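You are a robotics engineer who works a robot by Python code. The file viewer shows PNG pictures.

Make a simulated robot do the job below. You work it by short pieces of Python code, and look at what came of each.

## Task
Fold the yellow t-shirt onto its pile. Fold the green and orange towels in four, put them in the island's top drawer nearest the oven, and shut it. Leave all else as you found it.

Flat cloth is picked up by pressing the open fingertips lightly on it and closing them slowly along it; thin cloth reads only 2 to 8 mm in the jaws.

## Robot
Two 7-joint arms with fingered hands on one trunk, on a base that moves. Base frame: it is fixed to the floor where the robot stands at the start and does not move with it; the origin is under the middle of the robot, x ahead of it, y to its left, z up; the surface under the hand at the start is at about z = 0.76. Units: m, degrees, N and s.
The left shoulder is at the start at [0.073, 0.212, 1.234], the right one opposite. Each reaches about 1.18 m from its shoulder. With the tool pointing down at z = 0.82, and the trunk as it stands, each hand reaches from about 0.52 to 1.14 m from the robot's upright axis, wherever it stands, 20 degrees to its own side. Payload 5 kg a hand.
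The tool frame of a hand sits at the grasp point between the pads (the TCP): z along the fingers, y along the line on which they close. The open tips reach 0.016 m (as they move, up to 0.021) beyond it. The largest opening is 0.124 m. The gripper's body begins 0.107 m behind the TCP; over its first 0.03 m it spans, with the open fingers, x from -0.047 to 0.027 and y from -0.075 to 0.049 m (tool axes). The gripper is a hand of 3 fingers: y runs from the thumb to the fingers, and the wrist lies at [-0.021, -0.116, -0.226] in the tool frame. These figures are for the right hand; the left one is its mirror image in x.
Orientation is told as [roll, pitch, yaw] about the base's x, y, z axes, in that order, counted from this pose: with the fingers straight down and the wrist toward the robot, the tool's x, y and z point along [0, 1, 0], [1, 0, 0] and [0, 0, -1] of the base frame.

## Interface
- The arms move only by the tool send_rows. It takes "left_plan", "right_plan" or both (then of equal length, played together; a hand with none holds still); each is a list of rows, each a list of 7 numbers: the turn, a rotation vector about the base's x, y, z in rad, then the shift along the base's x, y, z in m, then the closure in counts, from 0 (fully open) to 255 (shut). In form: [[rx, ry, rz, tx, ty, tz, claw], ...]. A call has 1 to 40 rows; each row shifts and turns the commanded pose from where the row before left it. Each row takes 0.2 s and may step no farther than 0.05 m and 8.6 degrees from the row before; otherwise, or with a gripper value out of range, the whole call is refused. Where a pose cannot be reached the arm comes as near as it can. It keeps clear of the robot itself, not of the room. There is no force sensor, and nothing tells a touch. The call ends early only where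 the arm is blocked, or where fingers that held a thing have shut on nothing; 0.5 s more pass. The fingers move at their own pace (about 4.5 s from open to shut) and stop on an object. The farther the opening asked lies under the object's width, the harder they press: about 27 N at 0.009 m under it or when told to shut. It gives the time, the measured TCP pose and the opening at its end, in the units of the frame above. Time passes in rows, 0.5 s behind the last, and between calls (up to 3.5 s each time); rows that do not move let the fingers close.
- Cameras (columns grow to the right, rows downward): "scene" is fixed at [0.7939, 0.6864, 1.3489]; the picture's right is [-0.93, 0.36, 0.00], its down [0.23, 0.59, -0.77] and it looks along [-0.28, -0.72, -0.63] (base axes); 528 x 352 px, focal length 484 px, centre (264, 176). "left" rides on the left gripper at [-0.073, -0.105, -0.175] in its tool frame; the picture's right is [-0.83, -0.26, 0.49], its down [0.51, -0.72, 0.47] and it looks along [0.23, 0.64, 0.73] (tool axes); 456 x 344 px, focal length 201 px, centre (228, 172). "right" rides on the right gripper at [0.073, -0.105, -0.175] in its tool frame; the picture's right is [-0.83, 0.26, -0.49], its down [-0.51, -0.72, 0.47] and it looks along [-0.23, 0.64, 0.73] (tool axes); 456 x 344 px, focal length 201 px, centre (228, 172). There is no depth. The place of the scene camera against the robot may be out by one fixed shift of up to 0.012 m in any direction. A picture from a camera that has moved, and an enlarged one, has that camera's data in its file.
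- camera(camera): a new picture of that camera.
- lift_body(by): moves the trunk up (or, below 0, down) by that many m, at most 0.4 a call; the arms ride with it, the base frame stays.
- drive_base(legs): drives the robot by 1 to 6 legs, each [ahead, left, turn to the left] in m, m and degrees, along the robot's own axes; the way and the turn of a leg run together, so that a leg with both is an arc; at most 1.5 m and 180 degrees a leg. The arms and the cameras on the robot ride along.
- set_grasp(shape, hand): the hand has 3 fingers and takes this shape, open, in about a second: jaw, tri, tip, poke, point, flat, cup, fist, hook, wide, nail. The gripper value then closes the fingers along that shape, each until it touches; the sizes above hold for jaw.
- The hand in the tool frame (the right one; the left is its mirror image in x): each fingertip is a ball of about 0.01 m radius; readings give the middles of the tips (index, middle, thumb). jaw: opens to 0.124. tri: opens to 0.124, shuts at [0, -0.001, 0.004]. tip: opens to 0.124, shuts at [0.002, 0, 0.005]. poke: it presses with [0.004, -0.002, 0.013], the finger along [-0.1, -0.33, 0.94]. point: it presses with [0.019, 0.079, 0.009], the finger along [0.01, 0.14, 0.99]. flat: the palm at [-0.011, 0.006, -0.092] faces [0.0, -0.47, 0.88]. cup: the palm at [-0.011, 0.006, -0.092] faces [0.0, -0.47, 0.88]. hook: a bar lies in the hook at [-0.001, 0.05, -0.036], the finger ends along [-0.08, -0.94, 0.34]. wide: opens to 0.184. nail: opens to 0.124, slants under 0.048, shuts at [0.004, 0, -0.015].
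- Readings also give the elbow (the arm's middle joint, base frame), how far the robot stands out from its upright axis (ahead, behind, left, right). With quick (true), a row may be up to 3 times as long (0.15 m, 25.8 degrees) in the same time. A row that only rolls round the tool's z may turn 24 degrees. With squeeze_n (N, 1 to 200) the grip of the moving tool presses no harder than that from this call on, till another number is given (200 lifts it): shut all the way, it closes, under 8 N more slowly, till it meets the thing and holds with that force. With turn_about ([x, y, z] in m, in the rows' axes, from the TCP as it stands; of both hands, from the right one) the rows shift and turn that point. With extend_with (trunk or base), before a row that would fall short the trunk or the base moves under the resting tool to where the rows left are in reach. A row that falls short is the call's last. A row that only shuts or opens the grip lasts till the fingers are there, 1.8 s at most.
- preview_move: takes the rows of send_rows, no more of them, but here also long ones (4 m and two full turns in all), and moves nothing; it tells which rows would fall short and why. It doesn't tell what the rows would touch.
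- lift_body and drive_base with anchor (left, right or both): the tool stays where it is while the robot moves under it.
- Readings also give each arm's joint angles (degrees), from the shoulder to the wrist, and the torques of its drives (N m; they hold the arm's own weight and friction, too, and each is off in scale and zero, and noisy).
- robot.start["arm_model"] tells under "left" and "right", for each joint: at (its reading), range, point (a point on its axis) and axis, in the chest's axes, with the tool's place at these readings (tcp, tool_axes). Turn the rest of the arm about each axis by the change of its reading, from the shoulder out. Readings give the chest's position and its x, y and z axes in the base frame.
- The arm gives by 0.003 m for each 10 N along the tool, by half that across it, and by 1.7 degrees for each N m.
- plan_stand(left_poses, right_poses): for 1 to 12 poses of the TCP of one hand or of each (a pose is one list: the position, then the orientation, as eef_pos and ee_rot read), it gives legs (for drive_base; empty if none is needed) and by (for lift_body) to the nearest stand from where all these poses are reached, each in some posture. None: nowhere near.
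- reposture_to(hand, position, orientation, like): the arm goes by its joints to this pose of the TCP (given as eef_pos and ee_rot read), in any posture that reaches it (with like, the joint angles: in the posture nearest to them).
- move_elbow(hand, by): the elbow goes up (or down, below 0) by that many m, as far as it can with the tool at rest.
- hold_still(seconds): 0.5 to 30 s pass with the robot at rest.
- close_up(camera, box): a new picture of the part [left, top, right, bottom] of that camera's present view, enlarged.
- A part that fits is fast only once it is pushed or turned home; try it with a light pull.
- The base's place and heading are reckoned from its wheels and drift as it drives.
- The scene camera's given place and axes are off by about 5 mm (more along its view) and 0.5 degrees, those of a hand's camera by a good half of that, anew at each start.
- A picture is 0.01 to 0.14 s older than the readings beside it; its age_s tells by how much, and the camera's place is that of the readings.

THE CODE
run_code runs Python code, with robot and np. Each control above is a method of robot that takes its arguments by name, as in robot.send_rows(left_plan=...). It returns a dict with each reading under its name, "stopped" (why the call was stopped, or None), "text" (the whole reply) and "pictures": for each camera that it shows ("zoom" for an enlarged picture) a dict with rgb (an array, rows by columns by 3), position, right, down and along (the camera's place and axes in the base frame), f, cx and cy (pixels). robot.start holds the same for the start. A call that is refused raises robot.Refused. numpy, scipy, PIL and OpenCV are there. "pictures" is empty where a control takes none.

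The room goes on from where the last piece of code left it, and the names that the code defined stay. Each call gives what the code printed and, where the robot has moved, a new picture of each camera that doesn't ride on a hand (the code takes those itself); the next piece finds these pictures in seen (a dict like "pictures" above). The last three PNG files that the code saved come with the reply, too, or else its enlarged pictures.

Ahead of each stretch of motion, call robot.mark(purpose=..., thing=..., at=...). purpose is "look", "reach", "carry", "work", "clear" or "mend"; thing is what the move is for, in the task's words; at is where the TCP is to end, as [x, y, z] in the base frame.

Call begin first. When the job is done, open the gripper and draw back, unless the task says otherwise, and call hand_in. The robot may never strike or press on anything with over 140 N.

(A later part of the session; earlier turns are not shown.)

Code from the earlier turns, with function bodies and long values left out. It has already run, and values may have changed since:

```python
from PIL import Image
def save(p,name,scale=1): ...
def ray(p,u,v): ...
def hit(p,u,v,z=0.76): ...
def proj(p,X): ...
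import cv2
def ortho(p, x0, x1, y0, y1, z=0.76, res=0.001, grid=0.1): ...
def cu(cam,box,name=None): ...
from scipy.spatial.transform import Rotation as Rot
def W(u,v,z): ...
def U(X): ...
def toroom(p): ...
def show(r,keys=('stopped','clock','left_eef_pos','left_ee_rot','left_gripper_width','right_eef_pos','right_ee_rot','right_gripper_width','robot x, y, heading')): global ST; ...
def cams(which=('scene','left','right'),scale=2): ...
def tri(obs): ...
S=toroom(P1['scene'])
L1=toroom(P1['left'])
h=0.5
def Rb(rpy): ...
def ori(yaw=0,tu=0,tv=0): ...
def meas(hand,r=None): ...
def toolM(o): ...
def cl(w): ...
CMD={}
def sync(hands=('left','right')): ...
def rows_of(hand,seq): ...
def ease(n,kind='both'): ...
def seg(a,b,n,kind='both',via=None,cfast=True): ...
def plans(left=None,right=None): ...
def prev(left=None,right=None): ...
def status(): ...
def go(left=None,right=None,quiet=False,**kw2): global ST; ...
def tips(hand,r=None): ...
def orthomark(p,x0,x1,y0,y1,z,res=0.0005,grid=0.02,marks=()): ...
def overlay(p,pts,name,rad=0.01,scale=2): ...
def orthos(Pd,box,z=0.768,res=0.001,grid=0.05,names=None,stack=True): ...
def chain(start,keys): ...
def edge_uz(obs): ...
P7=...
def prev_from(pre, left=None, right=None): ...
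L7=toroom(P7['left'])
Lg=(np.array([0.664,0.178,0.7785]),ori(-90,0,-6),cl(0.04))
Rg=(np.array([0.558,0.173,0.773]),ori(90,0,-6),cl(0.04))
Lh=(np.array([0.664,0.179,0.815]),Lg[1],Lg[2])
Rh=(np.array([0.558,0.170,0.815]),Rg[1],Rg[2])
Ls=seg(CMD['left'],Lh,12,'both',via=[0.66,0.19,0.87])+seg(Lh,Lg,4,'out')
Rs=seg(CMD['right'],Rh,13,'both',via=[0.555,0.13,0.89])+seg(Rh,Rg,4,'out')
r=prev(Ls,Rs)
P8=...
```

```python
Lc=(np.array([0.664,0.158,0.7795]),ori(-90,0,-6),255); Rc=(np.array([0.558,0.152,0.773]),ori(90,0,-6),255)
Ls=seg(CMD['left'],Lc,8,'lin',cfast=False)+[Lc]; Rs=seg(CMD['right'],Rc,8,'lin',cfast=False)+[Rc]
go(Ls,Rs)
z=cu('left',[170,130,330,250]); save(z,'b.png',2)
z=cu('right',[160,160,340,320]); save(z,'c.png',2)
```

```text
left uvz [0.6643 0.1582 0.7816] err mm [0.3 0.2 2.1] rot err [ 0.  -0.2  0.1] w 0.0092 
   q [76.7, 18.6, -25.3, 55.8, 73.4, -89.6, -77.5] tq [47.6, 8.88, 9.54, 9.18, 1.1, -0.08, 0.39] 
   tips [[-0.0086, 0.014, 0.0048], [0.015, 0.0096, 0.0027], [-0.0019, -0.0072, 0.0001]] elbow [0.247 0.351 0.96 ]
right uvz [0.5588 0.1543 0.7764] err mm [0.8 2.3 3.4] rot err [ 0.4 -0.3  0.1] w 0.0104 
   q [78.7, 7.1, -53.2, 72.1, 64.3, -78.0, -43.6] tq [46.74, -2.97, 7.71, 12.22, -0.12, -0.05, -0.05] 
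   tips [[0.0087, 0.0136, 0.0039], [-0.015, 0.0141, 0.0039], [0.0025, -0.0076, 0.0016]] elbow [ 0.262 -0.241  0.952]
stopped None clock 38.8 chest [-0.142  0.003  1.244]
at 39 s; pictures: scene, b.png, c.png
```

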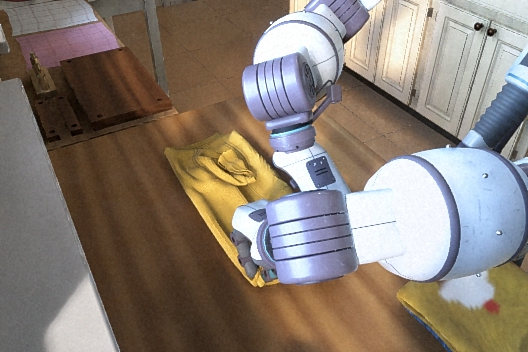

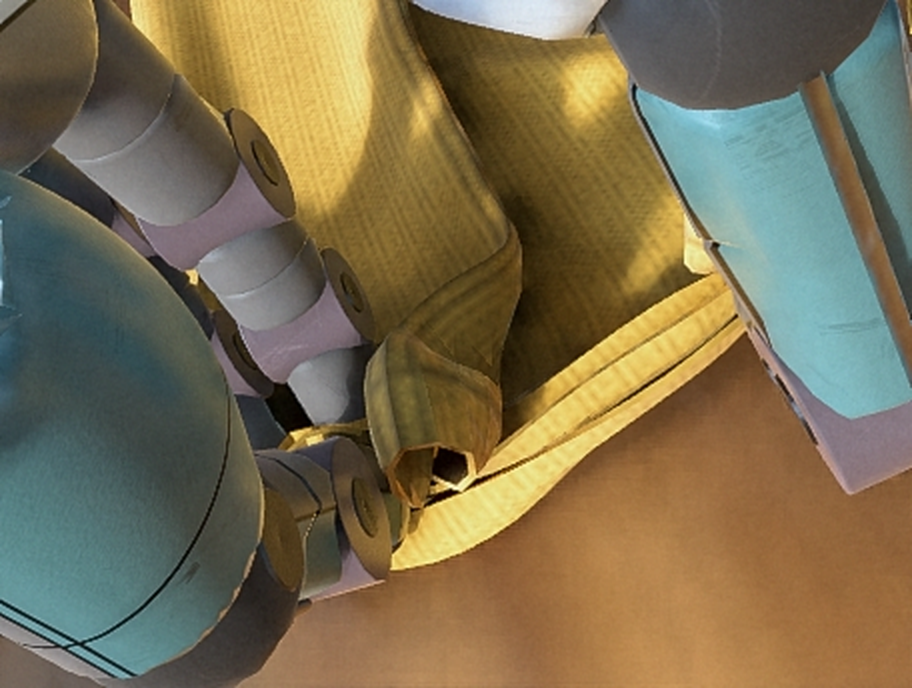

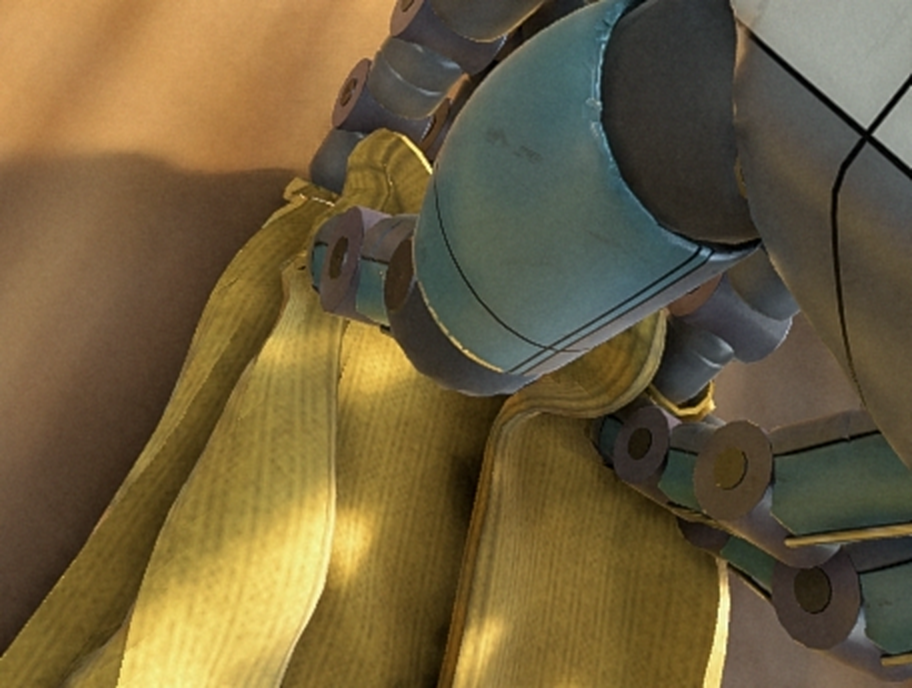

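```python
z=toroom(cu('scene',[140,110,260,190]))
Image.fromarray(ortho(z,0.48,0.72,-0.28,-0.04,z=0.772,res=0.0005,grid=0.02)).save('c.png')
Le=(np.array([0.661,-0.172,0.822]),ori(-90,0,18),255); Re=(np.array([0.551,-0.176,0.816]),ori(90,0,18),255)
Ls=seg(CMD['left'],Le,20,via=[[0.664,0.13,0.945],[0.662,-0.11,0.97]]); Rs=seg(CMD['right'],Re,20,via=[[0.557,0.124,0.939],[0.552,-0.115,0.964]])
r=prev(Ls,Rs)
if 'fall short' not in r['text']:
    robot.mark(purpose='work',thing='yellow t-shirt, fold the hem onto the collar',at=list(W(*Le[0])))
    go(Ls,Rs)
    P9=cams(('left','right'))
    z=cu('scene',[130,100,330,260]); save(z,'a.png',2)
```

```text
left_plan 20 max step 0.028 1.6
right_plan 20 max step 0.028 1.6
every row is in reach
left fingertips at the last pose, as now bent (base frame): [[0.672, -0.087, 0.814], [0.696, -0.081, 0.818], [0.676, -0.068, 0.824]]
right fingertips at the last pose, as now bent (base frame): [[0.56, -0.081, 0.817], [0.584, -0.077, 0.817], [0.57, -0.101, 0.813]]
left uvz [ 0.6617 -0.1711  0.8231] err mm [0.7 0.9 1.1] rot err [-0.3 -0.2  0.2] w 0.0051 
   q [97.5, -5.3, -64.7, 39.8, 71.3, -78.1, -50.6] tq [53.5, -1.94, 12.39, 5.6, 0.43, 0.24, 0.29] 
   tips [[-0.0053, 0.0125, 0.005], [0.0155, 0.008, 0.0024], [-0.0011, -0.0068, 0.0016]] elbow [0.327 0.136 1.087]
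right uvz [ 0.5516 -0.1755  0.8163] err mm [0.6 0.5 0.3] rot err [-0.3 -0.   0. ] w 0.0049 
   q [65.0, 33.4, -28.2, 79.9, 95.2, -83.4, -70.3] tq [45.82, 8.53, 9.92, 17.4, 1.87, 0.46, 0.05] 
   tips [[0.0078, 0.0129, 0.0047], [-0.015, 0.0113, 0.0054], [0.0008, -0.0088, 0.0022]] elbow [ 0.147 -0.459  0.929]
stopped None clock 43.6 chest [-0.141  0.004  1.244]
at 45 s; pictures: scene, left.png, right.png, a.png
```

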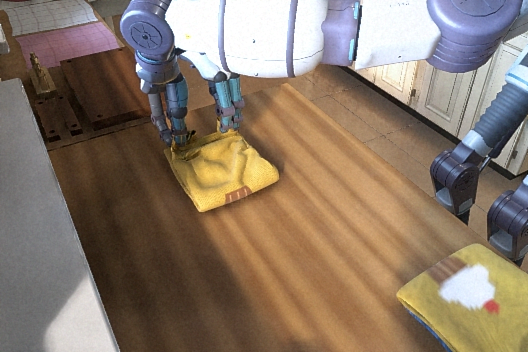

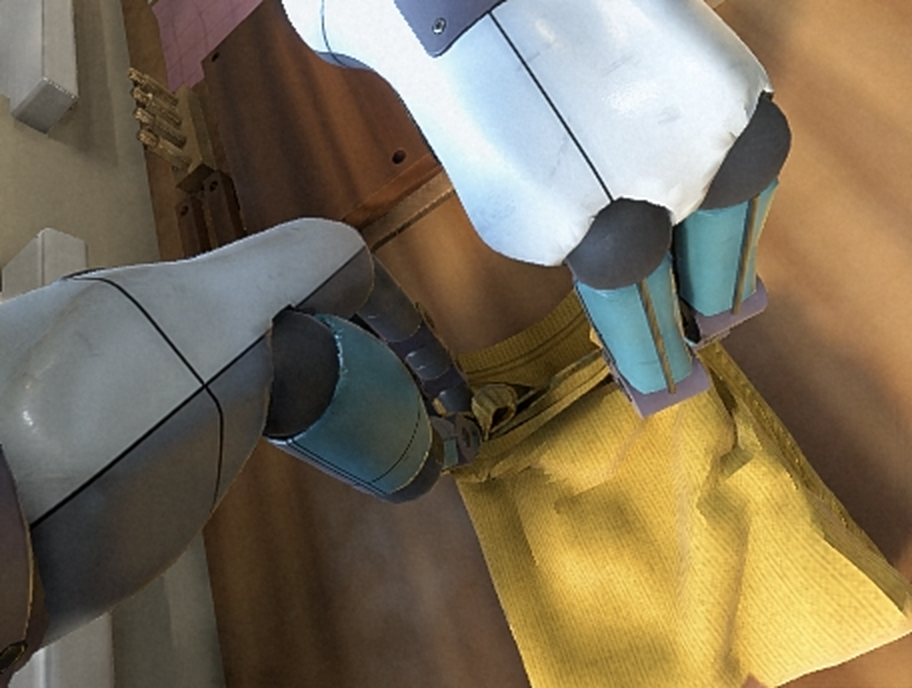

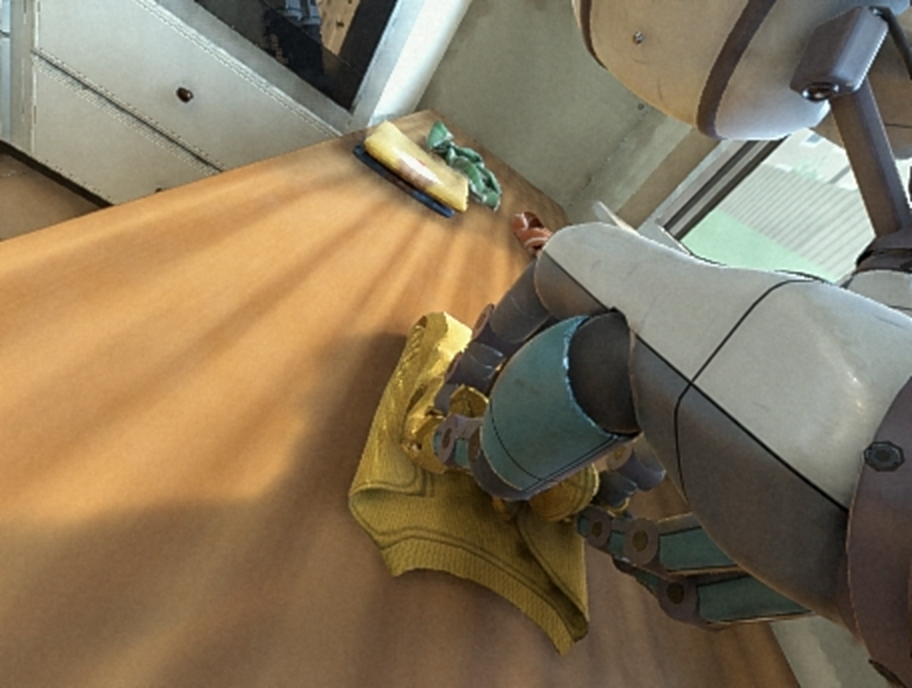

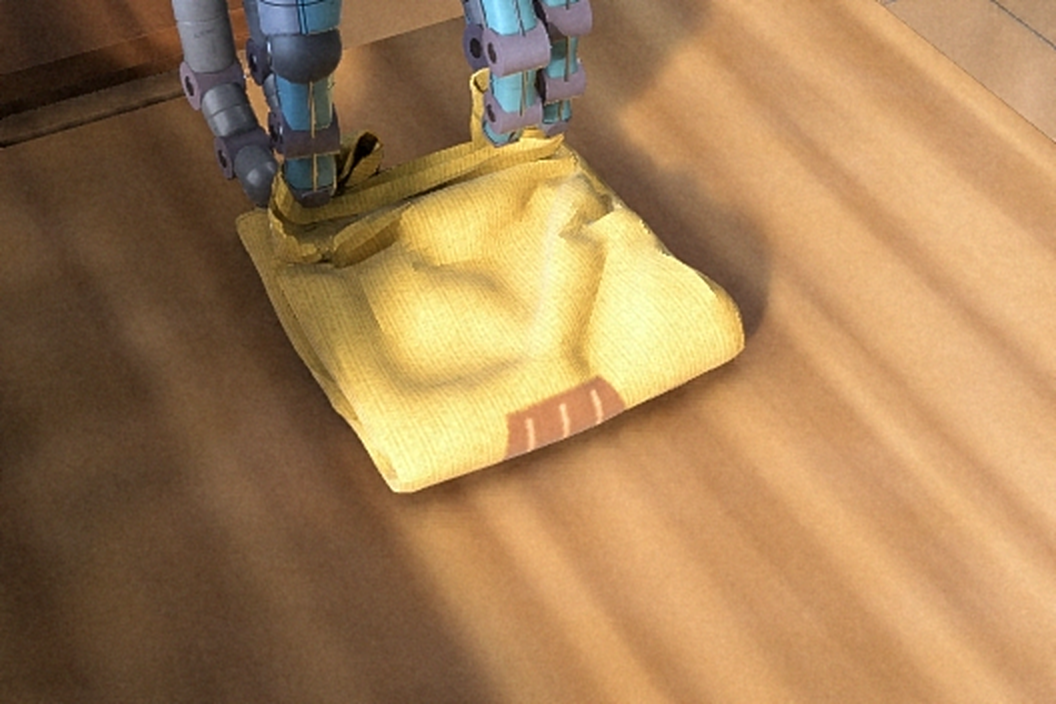

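```python
R9=toroom(P9['right']); L9=toroom(P9['left'])
print('collar near',hit(R9,395*h,577*h,0.763).round(3),'collar far',hit(R9,562*h,652*h,0.763).round(3),'near shoulder',hit(R9,350*h,495*h,0.768).round(3),'far shoulder',hit(R9,586*h,635*h,0.768).round(3))
z=toroom(cu('scene',[130,100,330,260]))
Image.fromarray(ortho(z,0.48,0.72,-0.28,0.04,z=0.78,res=0.0005,grid=0.02)).save('a.png')
def level(p,f=None,size=(900,700),yaw=None,pitch=None):
    # re-render a picture with an upright camera
    a=np.array(p['along'])
    yw=np.arctan2(a[1],a[0]) if yaw is None else np.radians(yaw); pt=np.arcsin(a[2]) if pitch is None else np.radians(pitch)
    al=np.array([np.cos(pt)*np.cos(yw),np.cos(pt)*np.sin(yw),np.sin(pt)]); rt=np.array([np.sin(yw),-np.cos(yw),0]); dn=np.cross(al,rt)
    f=f or 350; w,hh=size
    uu,vv=np.meshgrid(np.arange(w)+0.5,np.arange(hh)+0.5)
    D=al+rt*((uu-w/2)/f)[...,None]+dn*((vv-hh/2)/f)[...,None]
    aa=D@a; aa=np.where(aa>1e-3,aa,np.nan)
    u=np.nan_to_num(p['cx']+p['f']*(D@np.array(p['right']))/aa,nan=-10); v=np.nan_to_num(p['cy']+p['f']*(D@np.array(p['down']))/aa,nan=-10)
    im=cv2.remap(np.ascontiguousarray(p['rgb']),(u-0.5).astype(np.float32),(v-0.5).astype(np.float32),cv2.INTER_CUBIC)
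    return dict(rgb=im,position=np.array(p['position']),along=al,right=rt,down=dn,f=f,cx=w/2,cy=hh/2)
zk=toroom(cu('right',[0,0,260,130])); save(zk,'b.png',2)
print(R9['position'])
for uv in [(5,148),(100,205),(183,95)]: print(uv, ray(R9,uv[0]*h,uv[1]*h).round(3), hit(R9,uv[0]*h,uv[1]*h,0.05).round(2))
print('table corner',hit(R9,432*h,110*h,0.76).round(3),hit(R9,567*h,218*h,0.76).round(3))
```

```text
collar near [ 0.556 -0.231  0.763] collar far [ 0.661 -0.233  0.763] near shoulder [ 0.521 -0.206  0.768] far shoulder [ 0.675 -0.222  0.768]
[ 0.47888461 -0.32857149  0.9509    ]
(5, 148) [-0.598  0.625 -0.502] [-0.6   0.79  0.05]
(100, 205) [-0.491  0.677 -0.549] [-0.33  0.78  0.05]
(183, 95) [-0.475  0.812 -0.34 ] [-0.78  1.83  0.05]
table corner [0.332 1.167 0.76 ] [0.889 1.068 0.76 ]
at 48 s; pictures: a.png, b.png
```

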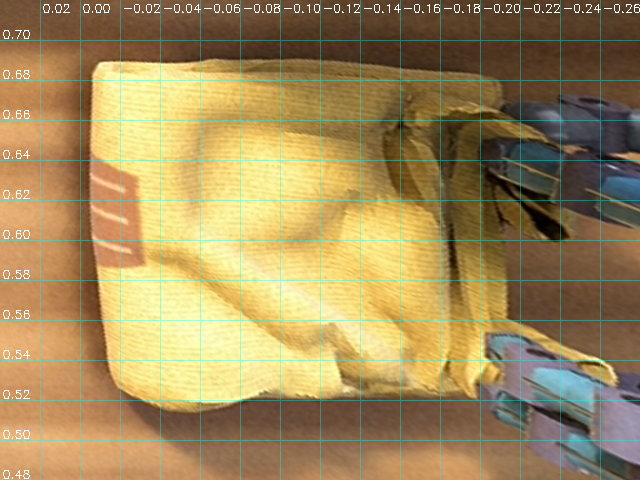

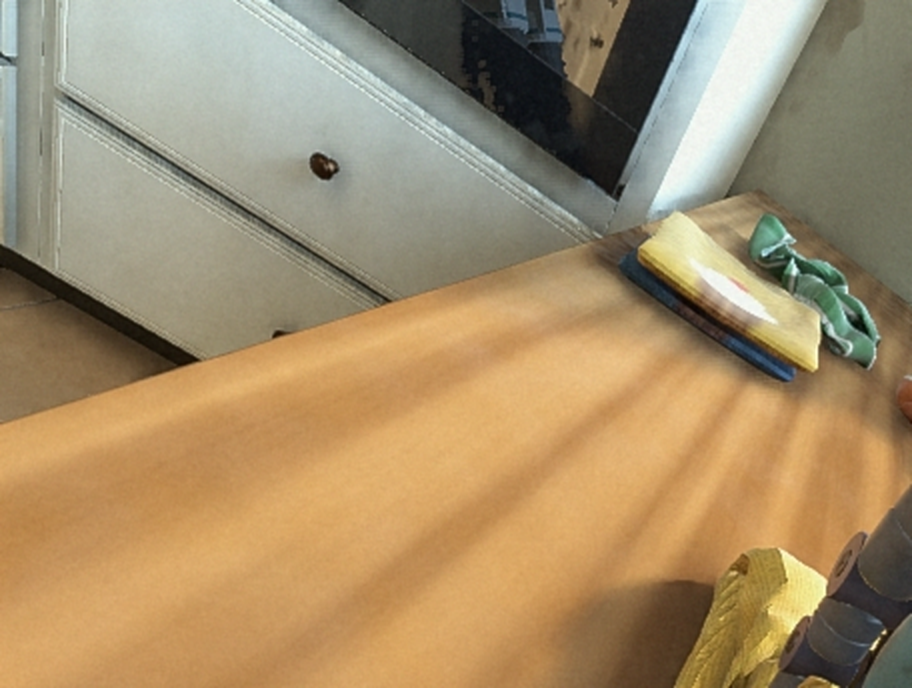

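```python
Ls=chain(CMD['left'],[([0.661,-0.186,0.808],ori(-90,0,15),255,3),([0.661,-0.200,0.805],ori(-90,0,6),cl(0.03),6),([0.661,-0.226,0.806],ori(-90,0,2),cl(0.03),3),([0.663,-0.04,0.865],ori(-90,0,-8),cl(0.045),12,'both',[[0.661,-0.245,0.86],[0.662,-0.15,0.88]])])
Rs=chain(CMD['right'],[([0.551,-0.190,0.802],ori(90,0,15),255,3),([0.551,-0.204,0.799],ori(90,0,6),cl(0.03),6),([0.551,-0.230,0.800],ori(90,0,2),cl(0.03),3),([0.551,-0.045,0.859],ori(90,0,-8),cl(0.045),12,'both',[[0.551,-0.249,0.854],[0.551,-0.155,0.874]])])
r=prev(Ls,Rs)
if 'fall short' not in r['text']:
    robot.mark(purpose='clear',thing='yellow t-shirt, hem',at=list(W(0.663,-0.04,0.865)))
    go(Ls,Rs)
    P10=cams(('left','right'))
    z=cu('scene',[130,100,330,260]); save(z,'a.png',2)
```

```text
left_plan 24 max step 0.028 1.5
right_plan 24 max step 0.028 1.5
every row is in reach
left fingertips at the last pose, as now bent (base frame): [[0.659, 0.042, 0.863], [0.679, 0.051, 0.865], [0.661, 0.063, 0.864]]
right fingertips at the last pose, as now bent (base frame): [[0.542, 0.047, 0.853], [0.565, 0.048, 0.853], [0.552, 0.028, 0.858]]
left uvz [ 0.6632 -0.0404  0.8653] err mm [ 0.2 -0.4  0.3] rot err [-0.   0.2  0.2] w 0.0447 
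   q [98.8, 21.0, -74.7, 60.9, 109.4, -63.1, -61.7] tq [53.77, 4.48, 17.9, 2.13, 1.09, 0.28, 0.44] 
   tips [[-0.0077, 0.0322, 0.0052], [0.016, 0.0318, 0.0047], [0.0005, -0.0329, 0.0027]] elbow [0.317 0.352 1.095]
right uvz [ 0.5518 -0.0442  0.8585] err mm [ 0.8  0.8 -0.5] rot err [ 0.1 -0.1 -0.2] w 0.0422 
   q [77.8, 24.2, -44.2, 87.6, 71.8, -89.9, -45.2] tq [50.27, 0.6, 12.32, 15.97, 1.2, 0.81, 0.1] 
   tips [[0.0087, 0.0322, 0.005], [-0.0146, 0.0324, 0.0054], [-0.0002, -0.033, 0.0036]] elbow [ 0.235 -0.383  0.968]
stopped None clock 57.4 chest [-0.141  0.003  1.243]
at 57 s; pictures: scene, left.png, right.png, a.png
```

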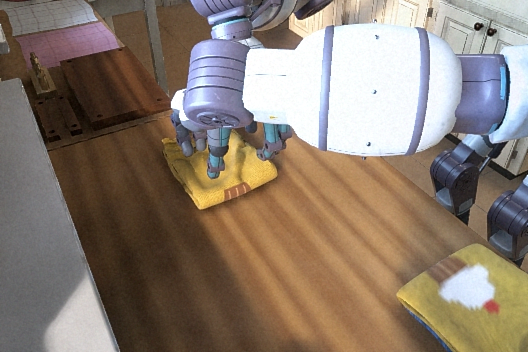

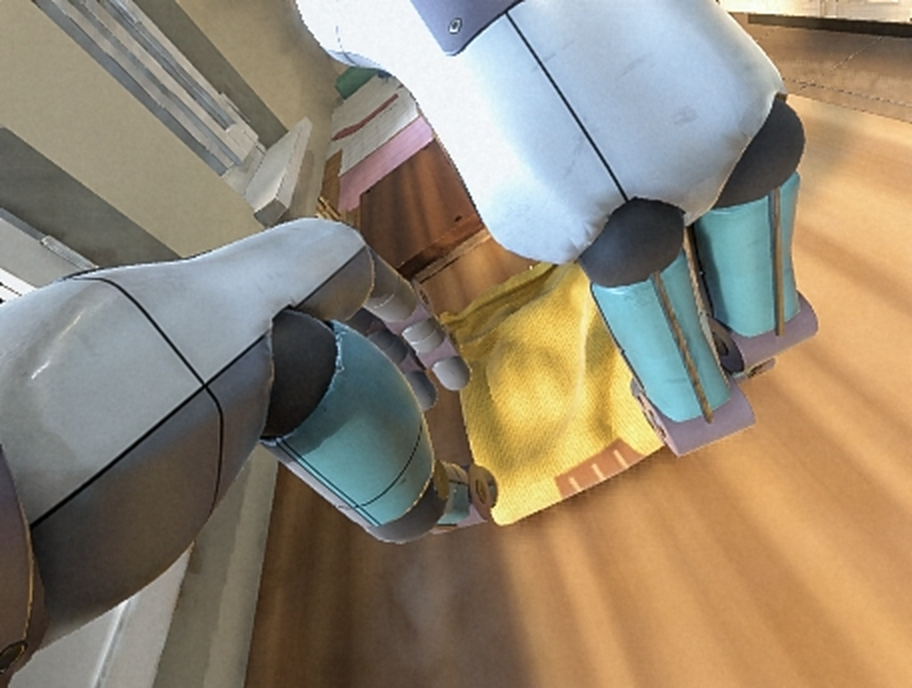

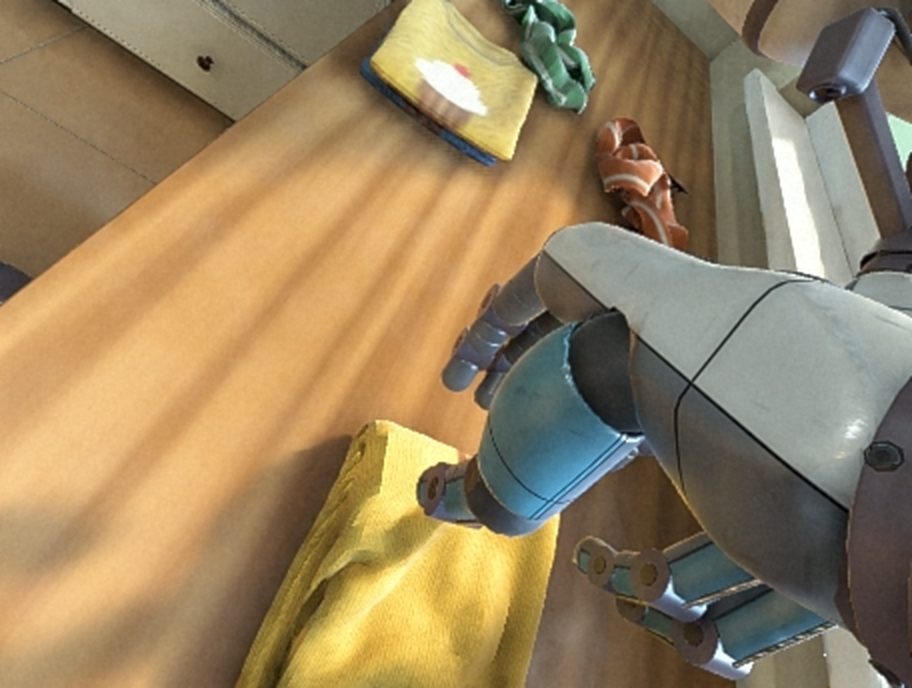

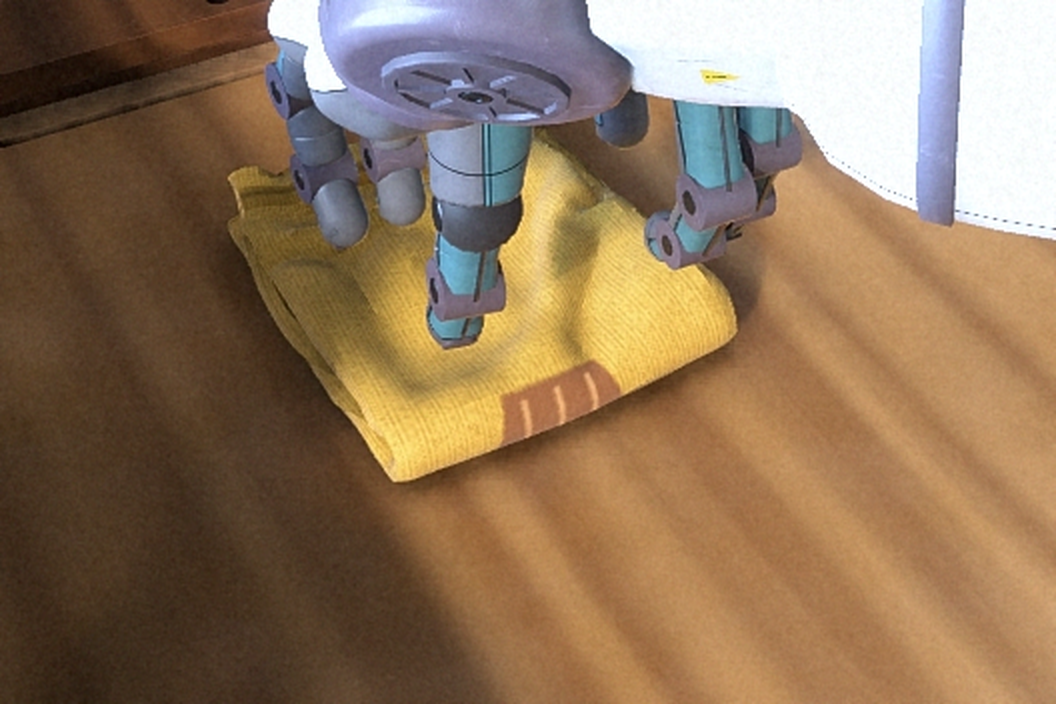

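```python
R10=toroom(P10['right']); L10=toroom(P10['left']); R8=toroom(P8['right'])
zz=toroom(z)
print('far fold corner',tri([(zz,396*h,478*h),(L10,499*h,523*h)]))
print('near fold corner',tri([(zz,735*h,325*h),(R10,375*h,423*h)]))
print('pile far right',tri([(L1,648*h,317*h),(R8,488*h,241*h),(R10,510*h,159*h),(S,793*h,588*h)]))
print('pile near right',tri([(L1,825*h,497*h),(R8,229*h,76*h),(R10,371*h,57*h),(S,957*h,487*h)]))
print('pile far left',tri([(L1,473*h,427*h),(R8,529*h,104*h),(R10,535*h,74*h)]))
print('pile near left',hit(L1,568*h,642*h,0.808))
print('knob',tri([(R9,183*h,95*h),(R8,122*h,80*h)]))
print('knob low',tri([(R10,204*h,63*h),(R8,122*h,80*h)]),tri([(R10,204*h,63*h),(R9,160*h,190*h)]))
print('toe',hit(R10,100*h,36*h,0.0),hit(R10,230*h,122*h,0.0),hit(R9,100*h,207*h,0.0),hit(R9,5*h,150*h,0.0))
a=ortho(L10,0.48,0.74,-0.28,0.04,z=0.785,res=0.0006,grid=0.02); b=ortho(R10,0.48,0.74,-0.28,0.04,z=0.779,res=0.0006,grid=0.02)
Image.fromarray(np.hstack([a,b])).save('a.png')
Image.fromarray(ortho(L1,0.30,0.6,0.24,0.58,z=0.81,res=0.0006,grid=0.02)).save('b.png')
```

```text
far fold corner (array([ 0.68510069, -0.02123195,  0.7775422 ]), [[-2.0, -1.4], [1.3, 0.9]])
near fold corner (array([ 0.52297366, -0.03599933,  0.77833888]), [[-2.3, 0.1], [-0.7, -1.2]])
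pile far right (array([0.52838709, 0.29065369, 0.79467212]), [[2.7, 2.4], [0.9, -1.5], [1.1, -2.1], [-4.8, 1.7]])
pile near right (array([0.35967508, 0.28106558, 0.79481661]), [[3.0, 3.3], [-1.8, -5.1], [0.6, -1.8], [-5.8, 3.2]])
pile far left (array([0.51559825, 0.47932953, 0.79241201]), [[2.7, 3.3], [1.7, -0.9], [1.9, 0.6]])
pile near left [0.34254009 0.46276409 0.808     ]
knob (array([0.12698097, 0.38180103, 0.63303719]), [[17.5, 18.5], [-43.4, -31.5]])
knob low (array([-0.14159025,  0.72914749,  0.22945984]), [[-0.0, -0.1], [0.1, 0.1]]) (array([-0.12217491,  0.69612145,  0.26156357]), [[-1.0, -0.8], [0.8, 0.7]])
toe [-0.51502329  0.82439851  0.        ] [-0.13804272  0.82380463  0.        ] [-0.36457708  0.83485049  0.        ] [-0.64752834  0.84766958  0.        ]
at 57 s; pictures: a.png, b.png
```

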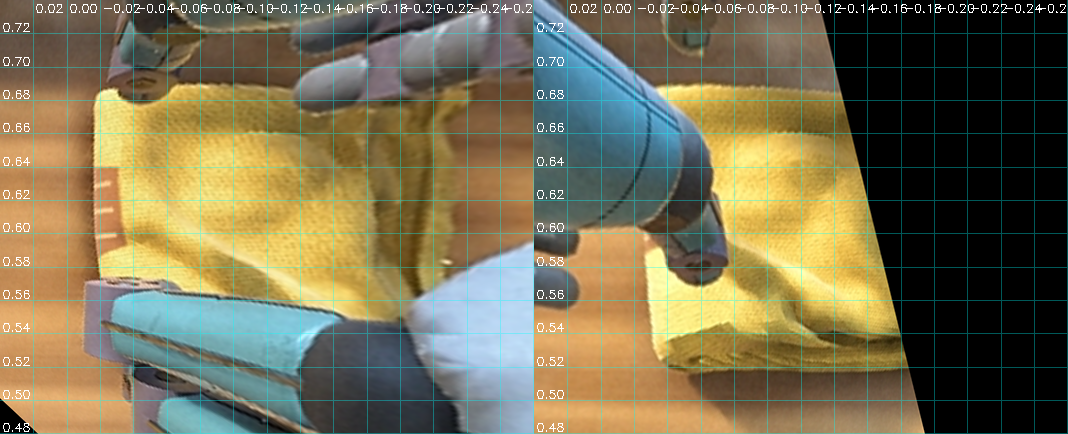

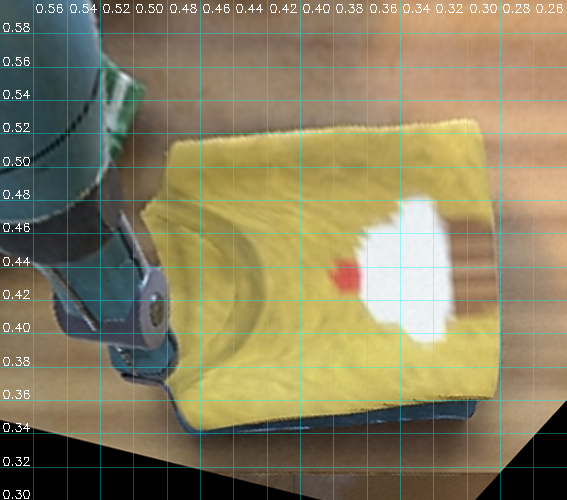

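```python
def pair(c,v,z,yaw,tv,claw,half=0.0585,dz=0.003):
    # two staggered hands on a line across the packet; c = centre u
    d=np.array([np.cos(np.radians(yaw)),np.sin(np.radians(yaw)),0]); m=np.array([c,v,z])
    Y=Rot.from_euler('z',yaw,degrees=True)
    return (m+half*d+[0,0,dz],Y*ori(-90,0,tv),claw),(m-half*d-[0,0,dz],Y*ori(90,0,tv),claw)
Lg=(np.array([0.662,-0.038,0.783]),ori(-90,0,-10),cl(0.045)); Rg=(np.array([0.545,-0.045,0.777]),ori(90,0,-10),cl(0.045))
A=pair(0.60,-0.10,1.02,4,0,255); B=pair(0.43,0.50,1.03,5,0,255); C=pair(0.443,0.32,0.84,5,30,255)
Ls=seg(CMD['left'],Lg,2)+seg(Lg,A[0],4)+seg(A[0],B[0],12)+seg(B[0],C[0],8)
Rs=seg(CMD['right'],Rg,2)+seg(Rg,A[1],4)+seg(A[1],B[1],12)+seg(B[1],C[1],8)
r=prev(Ls,Rs)
```

```text
left_plan 26 max step 0.076 4.8
right_plan 26 max step 0.076 4.8
every row is in reach
left fingertips at the last pose, as now bent (base frame): [[0.448, 0.368, 0.823], [0.471, 0.373, 0.823], [0.443, 0.424, 0.857]]
right fingertips at the last pose, as now bent (base frame): [[0.32, 0.395, 0.849], [0.343, 0.401, 0.849], [0.342, 0.342, 0.817]]
at 57 s; pictures: scene
```

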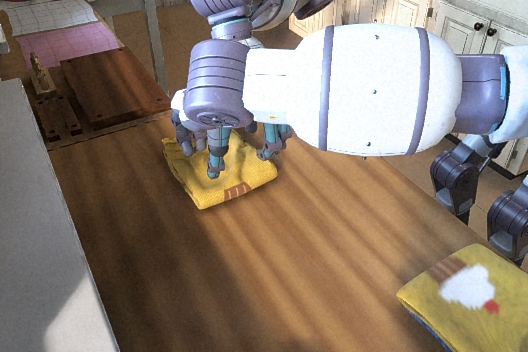

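```python
Lg=(np.array([0.660,-0.038,0.782]),ori(-90,0,-10),cl(0.046)); Rg=(np.array([0.543,-0.043,0.777]),ori(90,0,-10),cl(0.046))
robot.mark(purpose='reach',thing='yellow t-shirt, fold edge',at=list(W(*Lg[0])))
go(seg(CMD['left'],Lg,7,'both'),seg(CMD['right'],Rg,7,'both'))
z=cu('left',[170,150,370,290]); save(z,'b.png',2)
z=cu('right',[160,160,340,320]); save(z,'c.png',2)
```

```text
left uvz [ 0.6601 -0.0374  0.7856] err mm [0.1 0.6 3.6] rot err [0.3 0.1 0.2] w 0.0467 
   q [93.3, 19.2, -73.8, 55.7, 110.1, -60.4, -69.2] tq [47.74, 4.42, 13.35, 2.66, 0.56, 0.09, 0.32] 
   tips [[-0.0077, 0.0322, 0.0052], [0.0154, 0.0336, 0.006], [0.0001, -0.034, 0.0026]] elbow [0.305 0.338 1.053]
right uvz [ 0.5437 -0.0421  0.7788] err mm [0.7 0.9 1.8] rot err [-0.1  0.  -0.3] w 0.0454 
   q [74.2, 23.9, -47.7, 84.8, 68.3, -85.1, -47.8] tq [45.61, 2.48, 9.6, 13.88, 0.46, 0.24, 0.05] 
   tips [[0.0083, 0.0314, 0.0047], [-0.0154, 0.0326, 0.0045], [0.0, -0.0344, 0.0044]] elbow [ 0.217 -0.379  0.944]
stopped None clock 59.2 chest [-0.142  0.004  1.244]
at 59 s; pictures: scene, b.png, c.png
```

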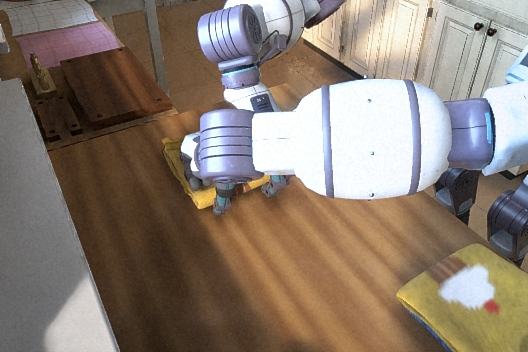

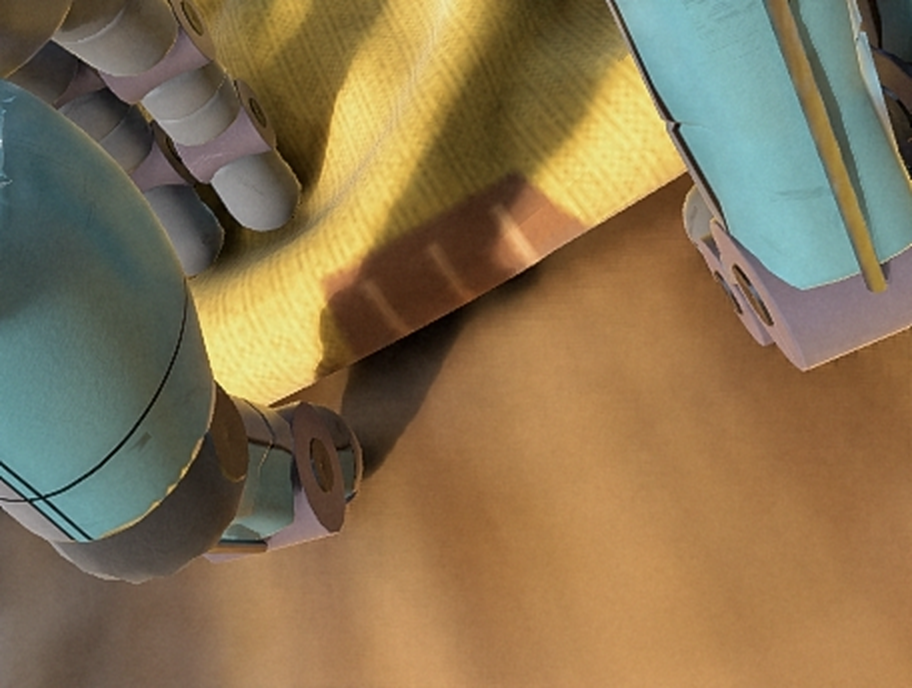

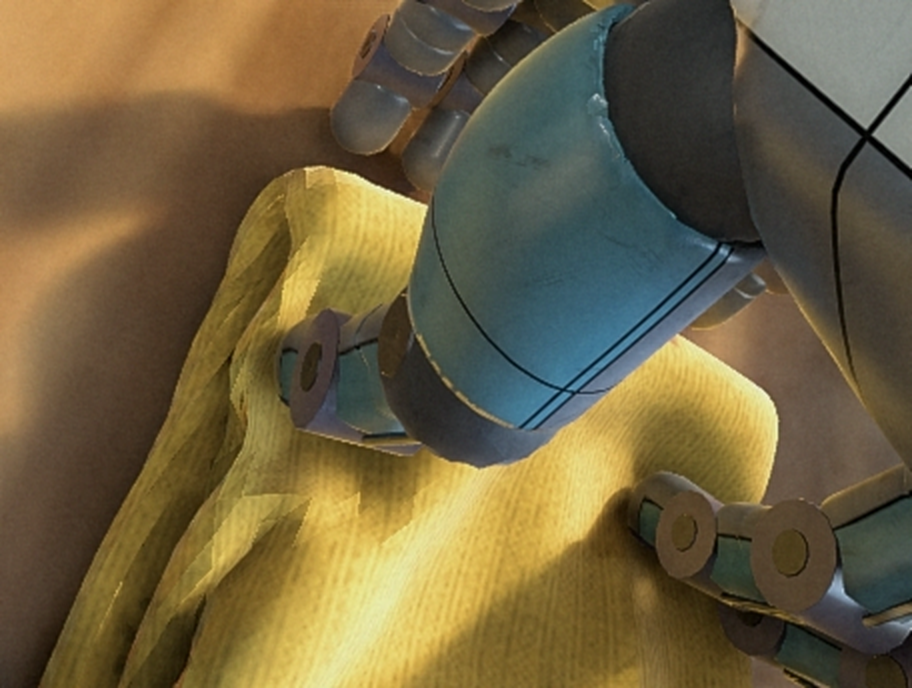

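```python
Lc=(np.array([0.660,-0.060,0.7835]),ori(-90,0,-8),255); Rc=(np.array([0.543,-0.066,0.777]),ori(90,0,-8),255)
Ls=seg(CMD['left'],Lc,9,'lin',cfast=False)+[Lc]; Rs=seg(CMD['right'],Rc,9,'lin',cfast=False)+[Rc]
go(Ls,Rs)
z=cu('left',[170,150,370,290]); save(z,'b.png',2)
z=cu('right',[160,160,340,320]); save(z,'c.png',2)
```

```text
left uvz [ 0.6602 -0.0591  0.7865] err mm [0.2 0.9 3. ] rot err [-0.1 -0.2  0.1] w 0.0117 
   q [94.0, 17.2, -74.7, 55.3, 108.0, -59.9, -66.9] tq [50.23, 3.66, 15.24, 2.87, 0.76, 0.45, 0.37] 
   tips [[-0.0089, 0.0154, 0.0048], [0.0159, 0.015, 0.0043], [-0.0022, -0.0072, 0.0004]] elbow [0.311 0.322 1.056]
right uvz [ 0.5437 -0.0635  0.7795] err mm [0.7 2.5 2.5] rot err [ 0.1 -0.1  0.1] w 0.0112 
   q [73.0, 25.9, -45.8, 85.4, 70.6, -84.4, -50.4] tq [44.87, 2.04, 9.04, 12.84, 0.38, 0.06, -0.11] 
   tips [[0.0082, 0.0147, 0.0042], [-0.0157, 0.0153, 0.0038], [0.0009, -0.0101, 0.0012]] elbow [ 0.207 -0.396  0.942]
stopped None clock 61.8 chest [-0.142  0.004  1.243]
at 62 s; pictures: scene, b.png, c.png
```

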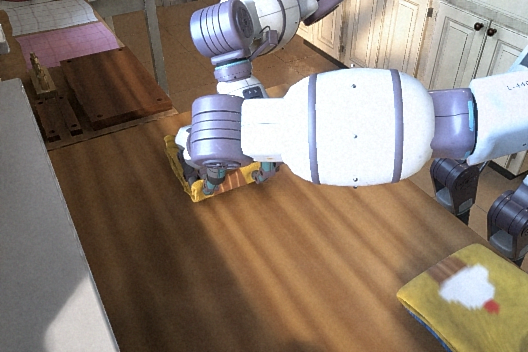

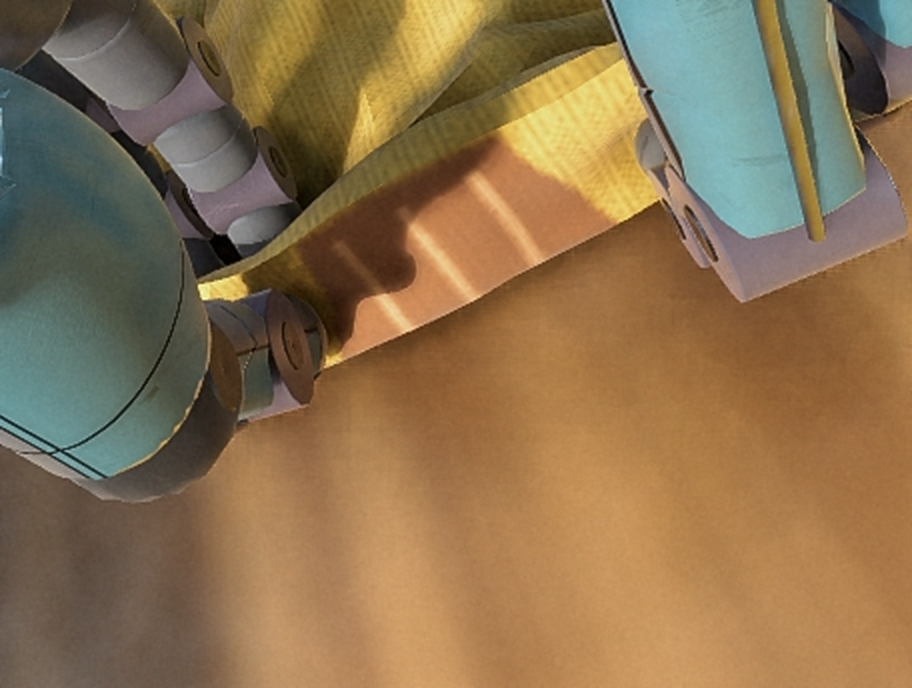

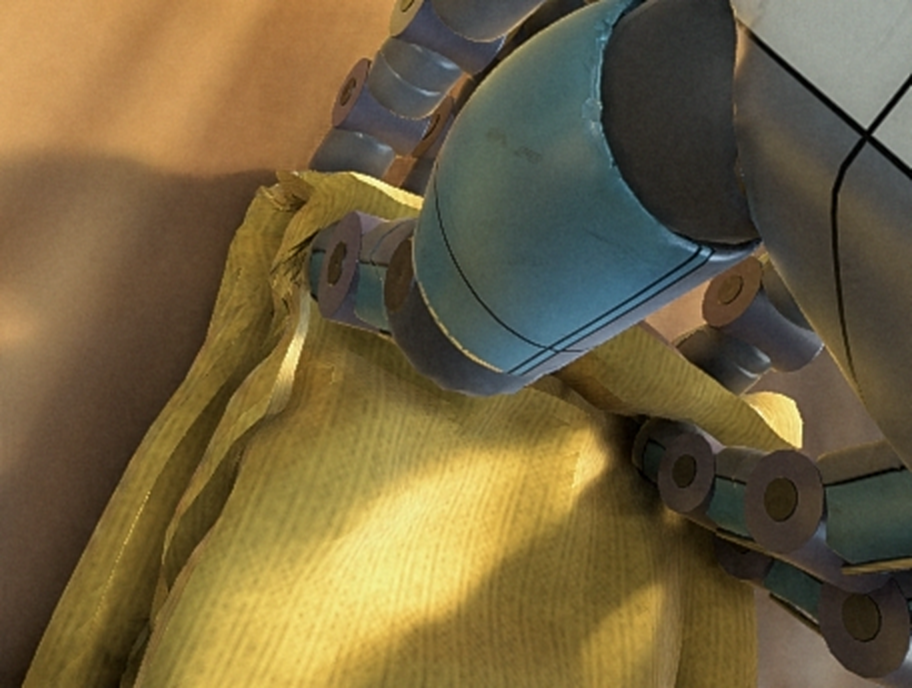

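```python
A=pair(0.52,0.14,1.035,3,0,255)
Ls=seg(CMD['left'],A[0],18,'both',via=[[0.66,-0.06,0.93],[0.65,-0.02,1.04]]); Rs=seg(CMD['right'],A[1],18,'both',via=[[0.543,-0.066,0.924],[0.533,-0.026,1.034]])
r=prev(Ls,Rs)
if 'fall short' not in r['text']:
    robot.mark(purpose='carry',thing='yellow t-shirt, to its pile',at=list(W(0.50,0.32,0.84)))
    go(Ls,Rs)
    P11=cams()
```

```text
left_plan 18 max step 0.025 0.6
right_plan 18 max step 0.025 0.6
every row is in reach
left fingertips at the last pose, as now bent (base frame): [[0.549, 0.209, 1.034], [0.571, 0.215, 1.035], [0.55, 0.233, 1.038]]
right fingertips at the last pose, as now bent (base frame): [[0.426, 0.216, 1.028], [0.45, 0.221, 1.029], [0.439, 0.193, 1.031]]
left uvz [0.5791 0.1434 1.0391] err mm [0.6 0.3 1.1] rot err [-0.3  0.1 -0. ] w 0.008 
   q [109.1, 44.2, -73.7, 86.7, 110.2, -73.8, -47.1] tq [46.6, 5.97, 21.37, -0.82, 0.71, 0.81, 0.33] 
   tips [[-0.0076, 0.0146, 0.0054], [0.0162, 0.0125, 0.0042], [-0.0014, -0.0094, 0.0023]] elbow [0.244 0.522 1.191]
right uvz [0.4623 0.138  1.033 ] err mm [0.7 1.1 1. ] rot err [ 0.  -0.1 -0.1] w 0.0056 
   q [85.9, 11.9, -44.5, 98.4, 75.4, -93.8, -24.3] tq [51.12, -2.99, 11.06, 11.79, 1.13, 0.92, 0.1] 
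   tips [[0.0076, 0.0145, 0.0053], [-0.016, 0.0132, 0.0037], [-0.0002, -0.0101, 0.0011]] elbow [ 0.292 -0.285  1.009]
stopped None clock 70.7 chest [-0.141  0.003  1.244]
at 72 s; pictures: scene, scene.png, left.png, right.png
```

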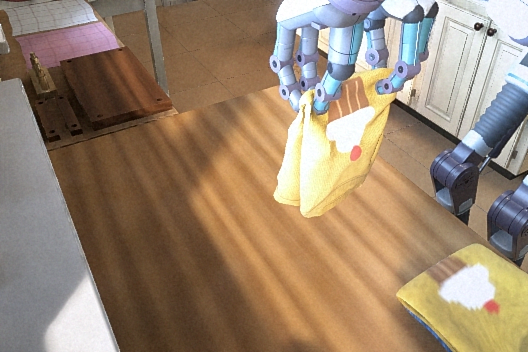

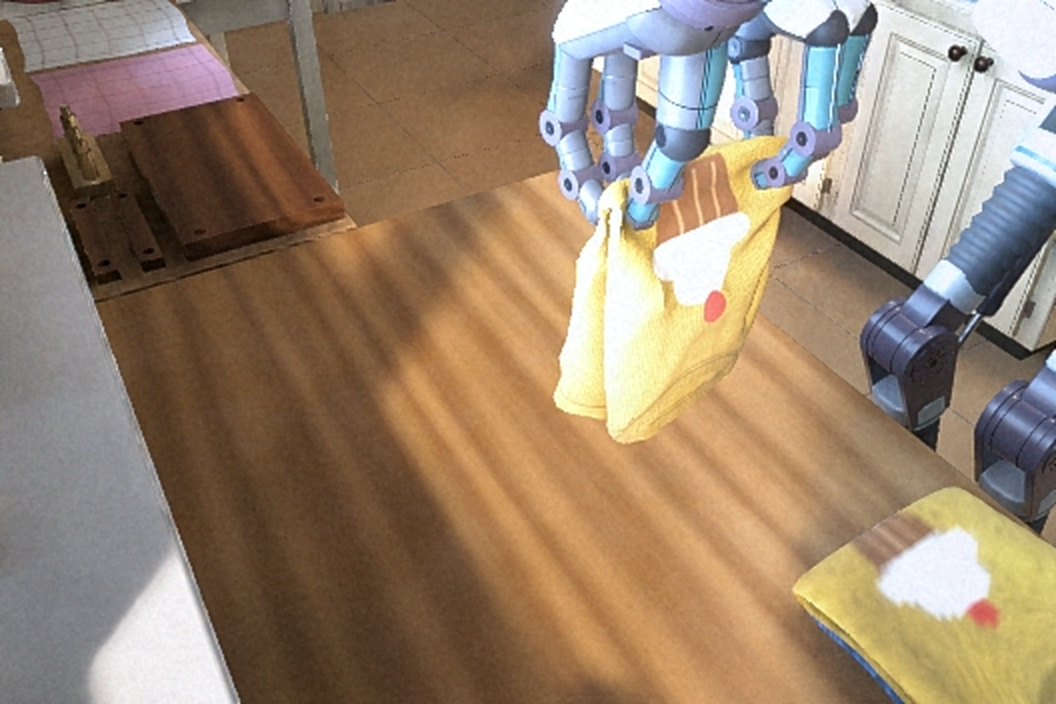

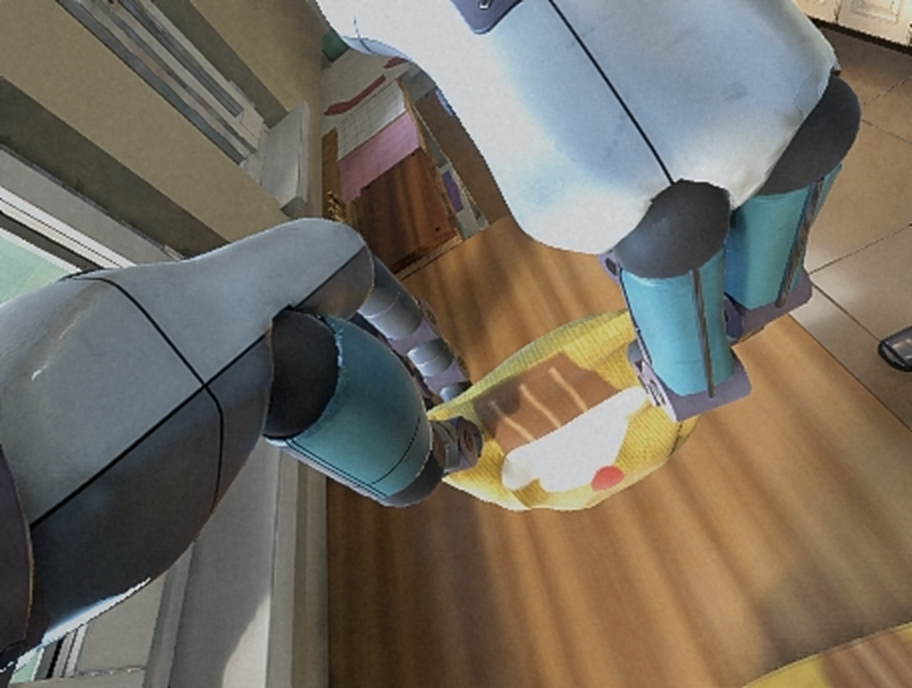

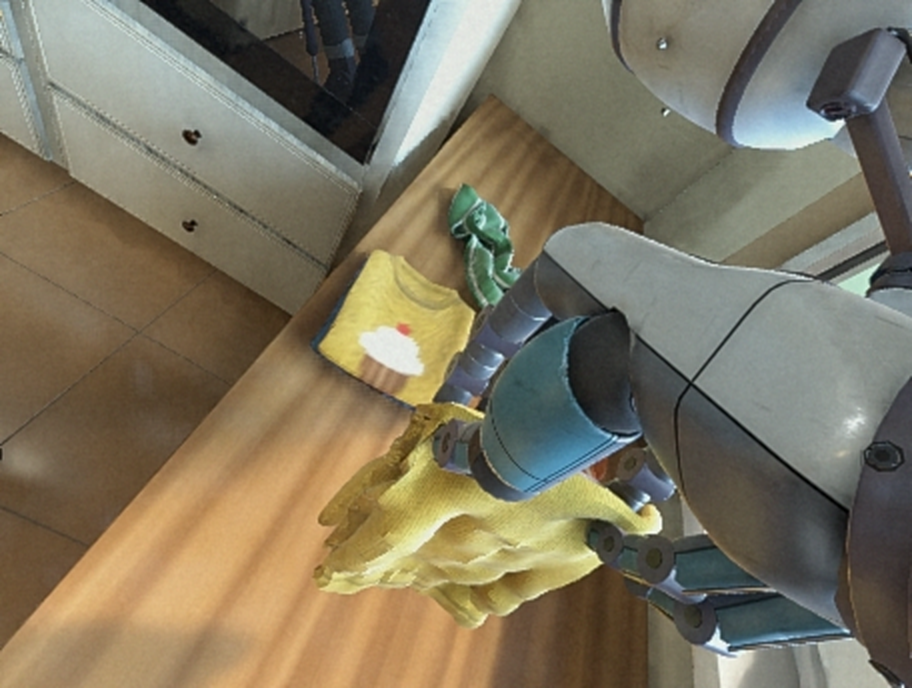

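```python
status()
R11=toroom(P11['right']); S11=toroom(P11['scene'])
def hitu(p,uu,vv,u0):
    d=ray(p,uu,vv); o=p['position']; return o+d*(u0-o[0])/d[0]
def hitv(p,uu,vv,v0):
    d=ray(p,uu,vv); o=p['position']; return o+d*(v0-o[1])/d[1]
print('chest far corner',hitu(S11,622*h,441*h,0.595).round(3),'hem far corner',hitu(S11,557*h,405*h,0.595).round(3))
print('chest near corner',hitu(S11,738*h,362*h,0.44).round(3))
print('right cam: hem near',hitu(R11,318*h,582*h,0.445).round(3),'chest near',hitu(R11,321*h,521*h,0.44).round(3))
print('pile near left',tri([(L1,568*h,642*h),(R11,374*h,251*h)]))
print('pile near right',tri([(L1,825*h,497*h),(R11,317*h,348*h),(S,957*h,487*h)]))
print('cherry',tri([(L1,621*h,454*h),(R11,404*h,329*h),(S,984*h,613*h)]),tri([(R10,464*h,72*h),(R11,404*h,329*h),(R8,409*h,95*h)]))
Image.fromarray(ortho(R11,0.28,0.66,0.24,0.9,z=0.80,res=0.0007,grid=0.05)).save('a.png')
```

```text
left uvz [0.5791 0.1434 1.0391] err mm [0.6 0.3 1.1] rot err [-0.3  0.1 -0. ] w 0.008 
   q [109.1, 44.2, -73.7, 86.7, 110.2, -73.8, -47.1] tq [46.6, 5.97, 21.37, -0.82, 0.71, 0.81, 0.33] 
   tips [[-0.0076, 0.0146, 0.0054], [0.0162, 0.0125, 0.0042], [-0.0014, -0.0094, 0.0023]] elbow [0.244 0.522 1.191]
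right uvz [0.4623 0.138  1.033 ] err mm [0.7 1.1 1. ] rot err [ 0.  -0.1 -0.1] w 0.0056 
   q [85.9, 11.9, -44.5, 98.4, 75.4, -93.8, -24.3] tq [51.12, -2.99, 11.06, 11.79, 1.13, 0.92, 0.1] 
   tips [[0.0076, 0.0145, 0.0053], [-0.016, 0.0132, 0.0037], [-0.0002, -0.0101, 0.0011]] elbow [ 0.292 -0.285  1.009]
stopped None clock 70.7 chest [-0.141  0.003  1.244]
chest far corner [0.595 0.18  0.877] hem far corner [0.595 0.093 0.841]
chest near corner [0.44  0.121 0.842]
right cam: hem near [0.445 0.058 0.965] chest near [0.44  0.096 0.909]
pile near left (array([0.34239703, 0.46951172, 0.78514479]), [[0.5, 0.8], [0.3, 0.1]])
pile near right (array([0.35928149, 0.28077436, 0.79911303]), [[4.2, 2.8], [1.1, -2.6], [-5.0, 1.1]])
cherry (array([0.43341271, 0.37117258, 0.80163072]), [[2.0, 1.7], [0.9, -2.0], [-4.6, 0.7]]) (array([0.43536943, 0.37435251, 0.78842809]), [[-0.4, -0.6], [-0.1, 0.1], [0.8, 0.7]])
at 72 s; pictures: a.png
```

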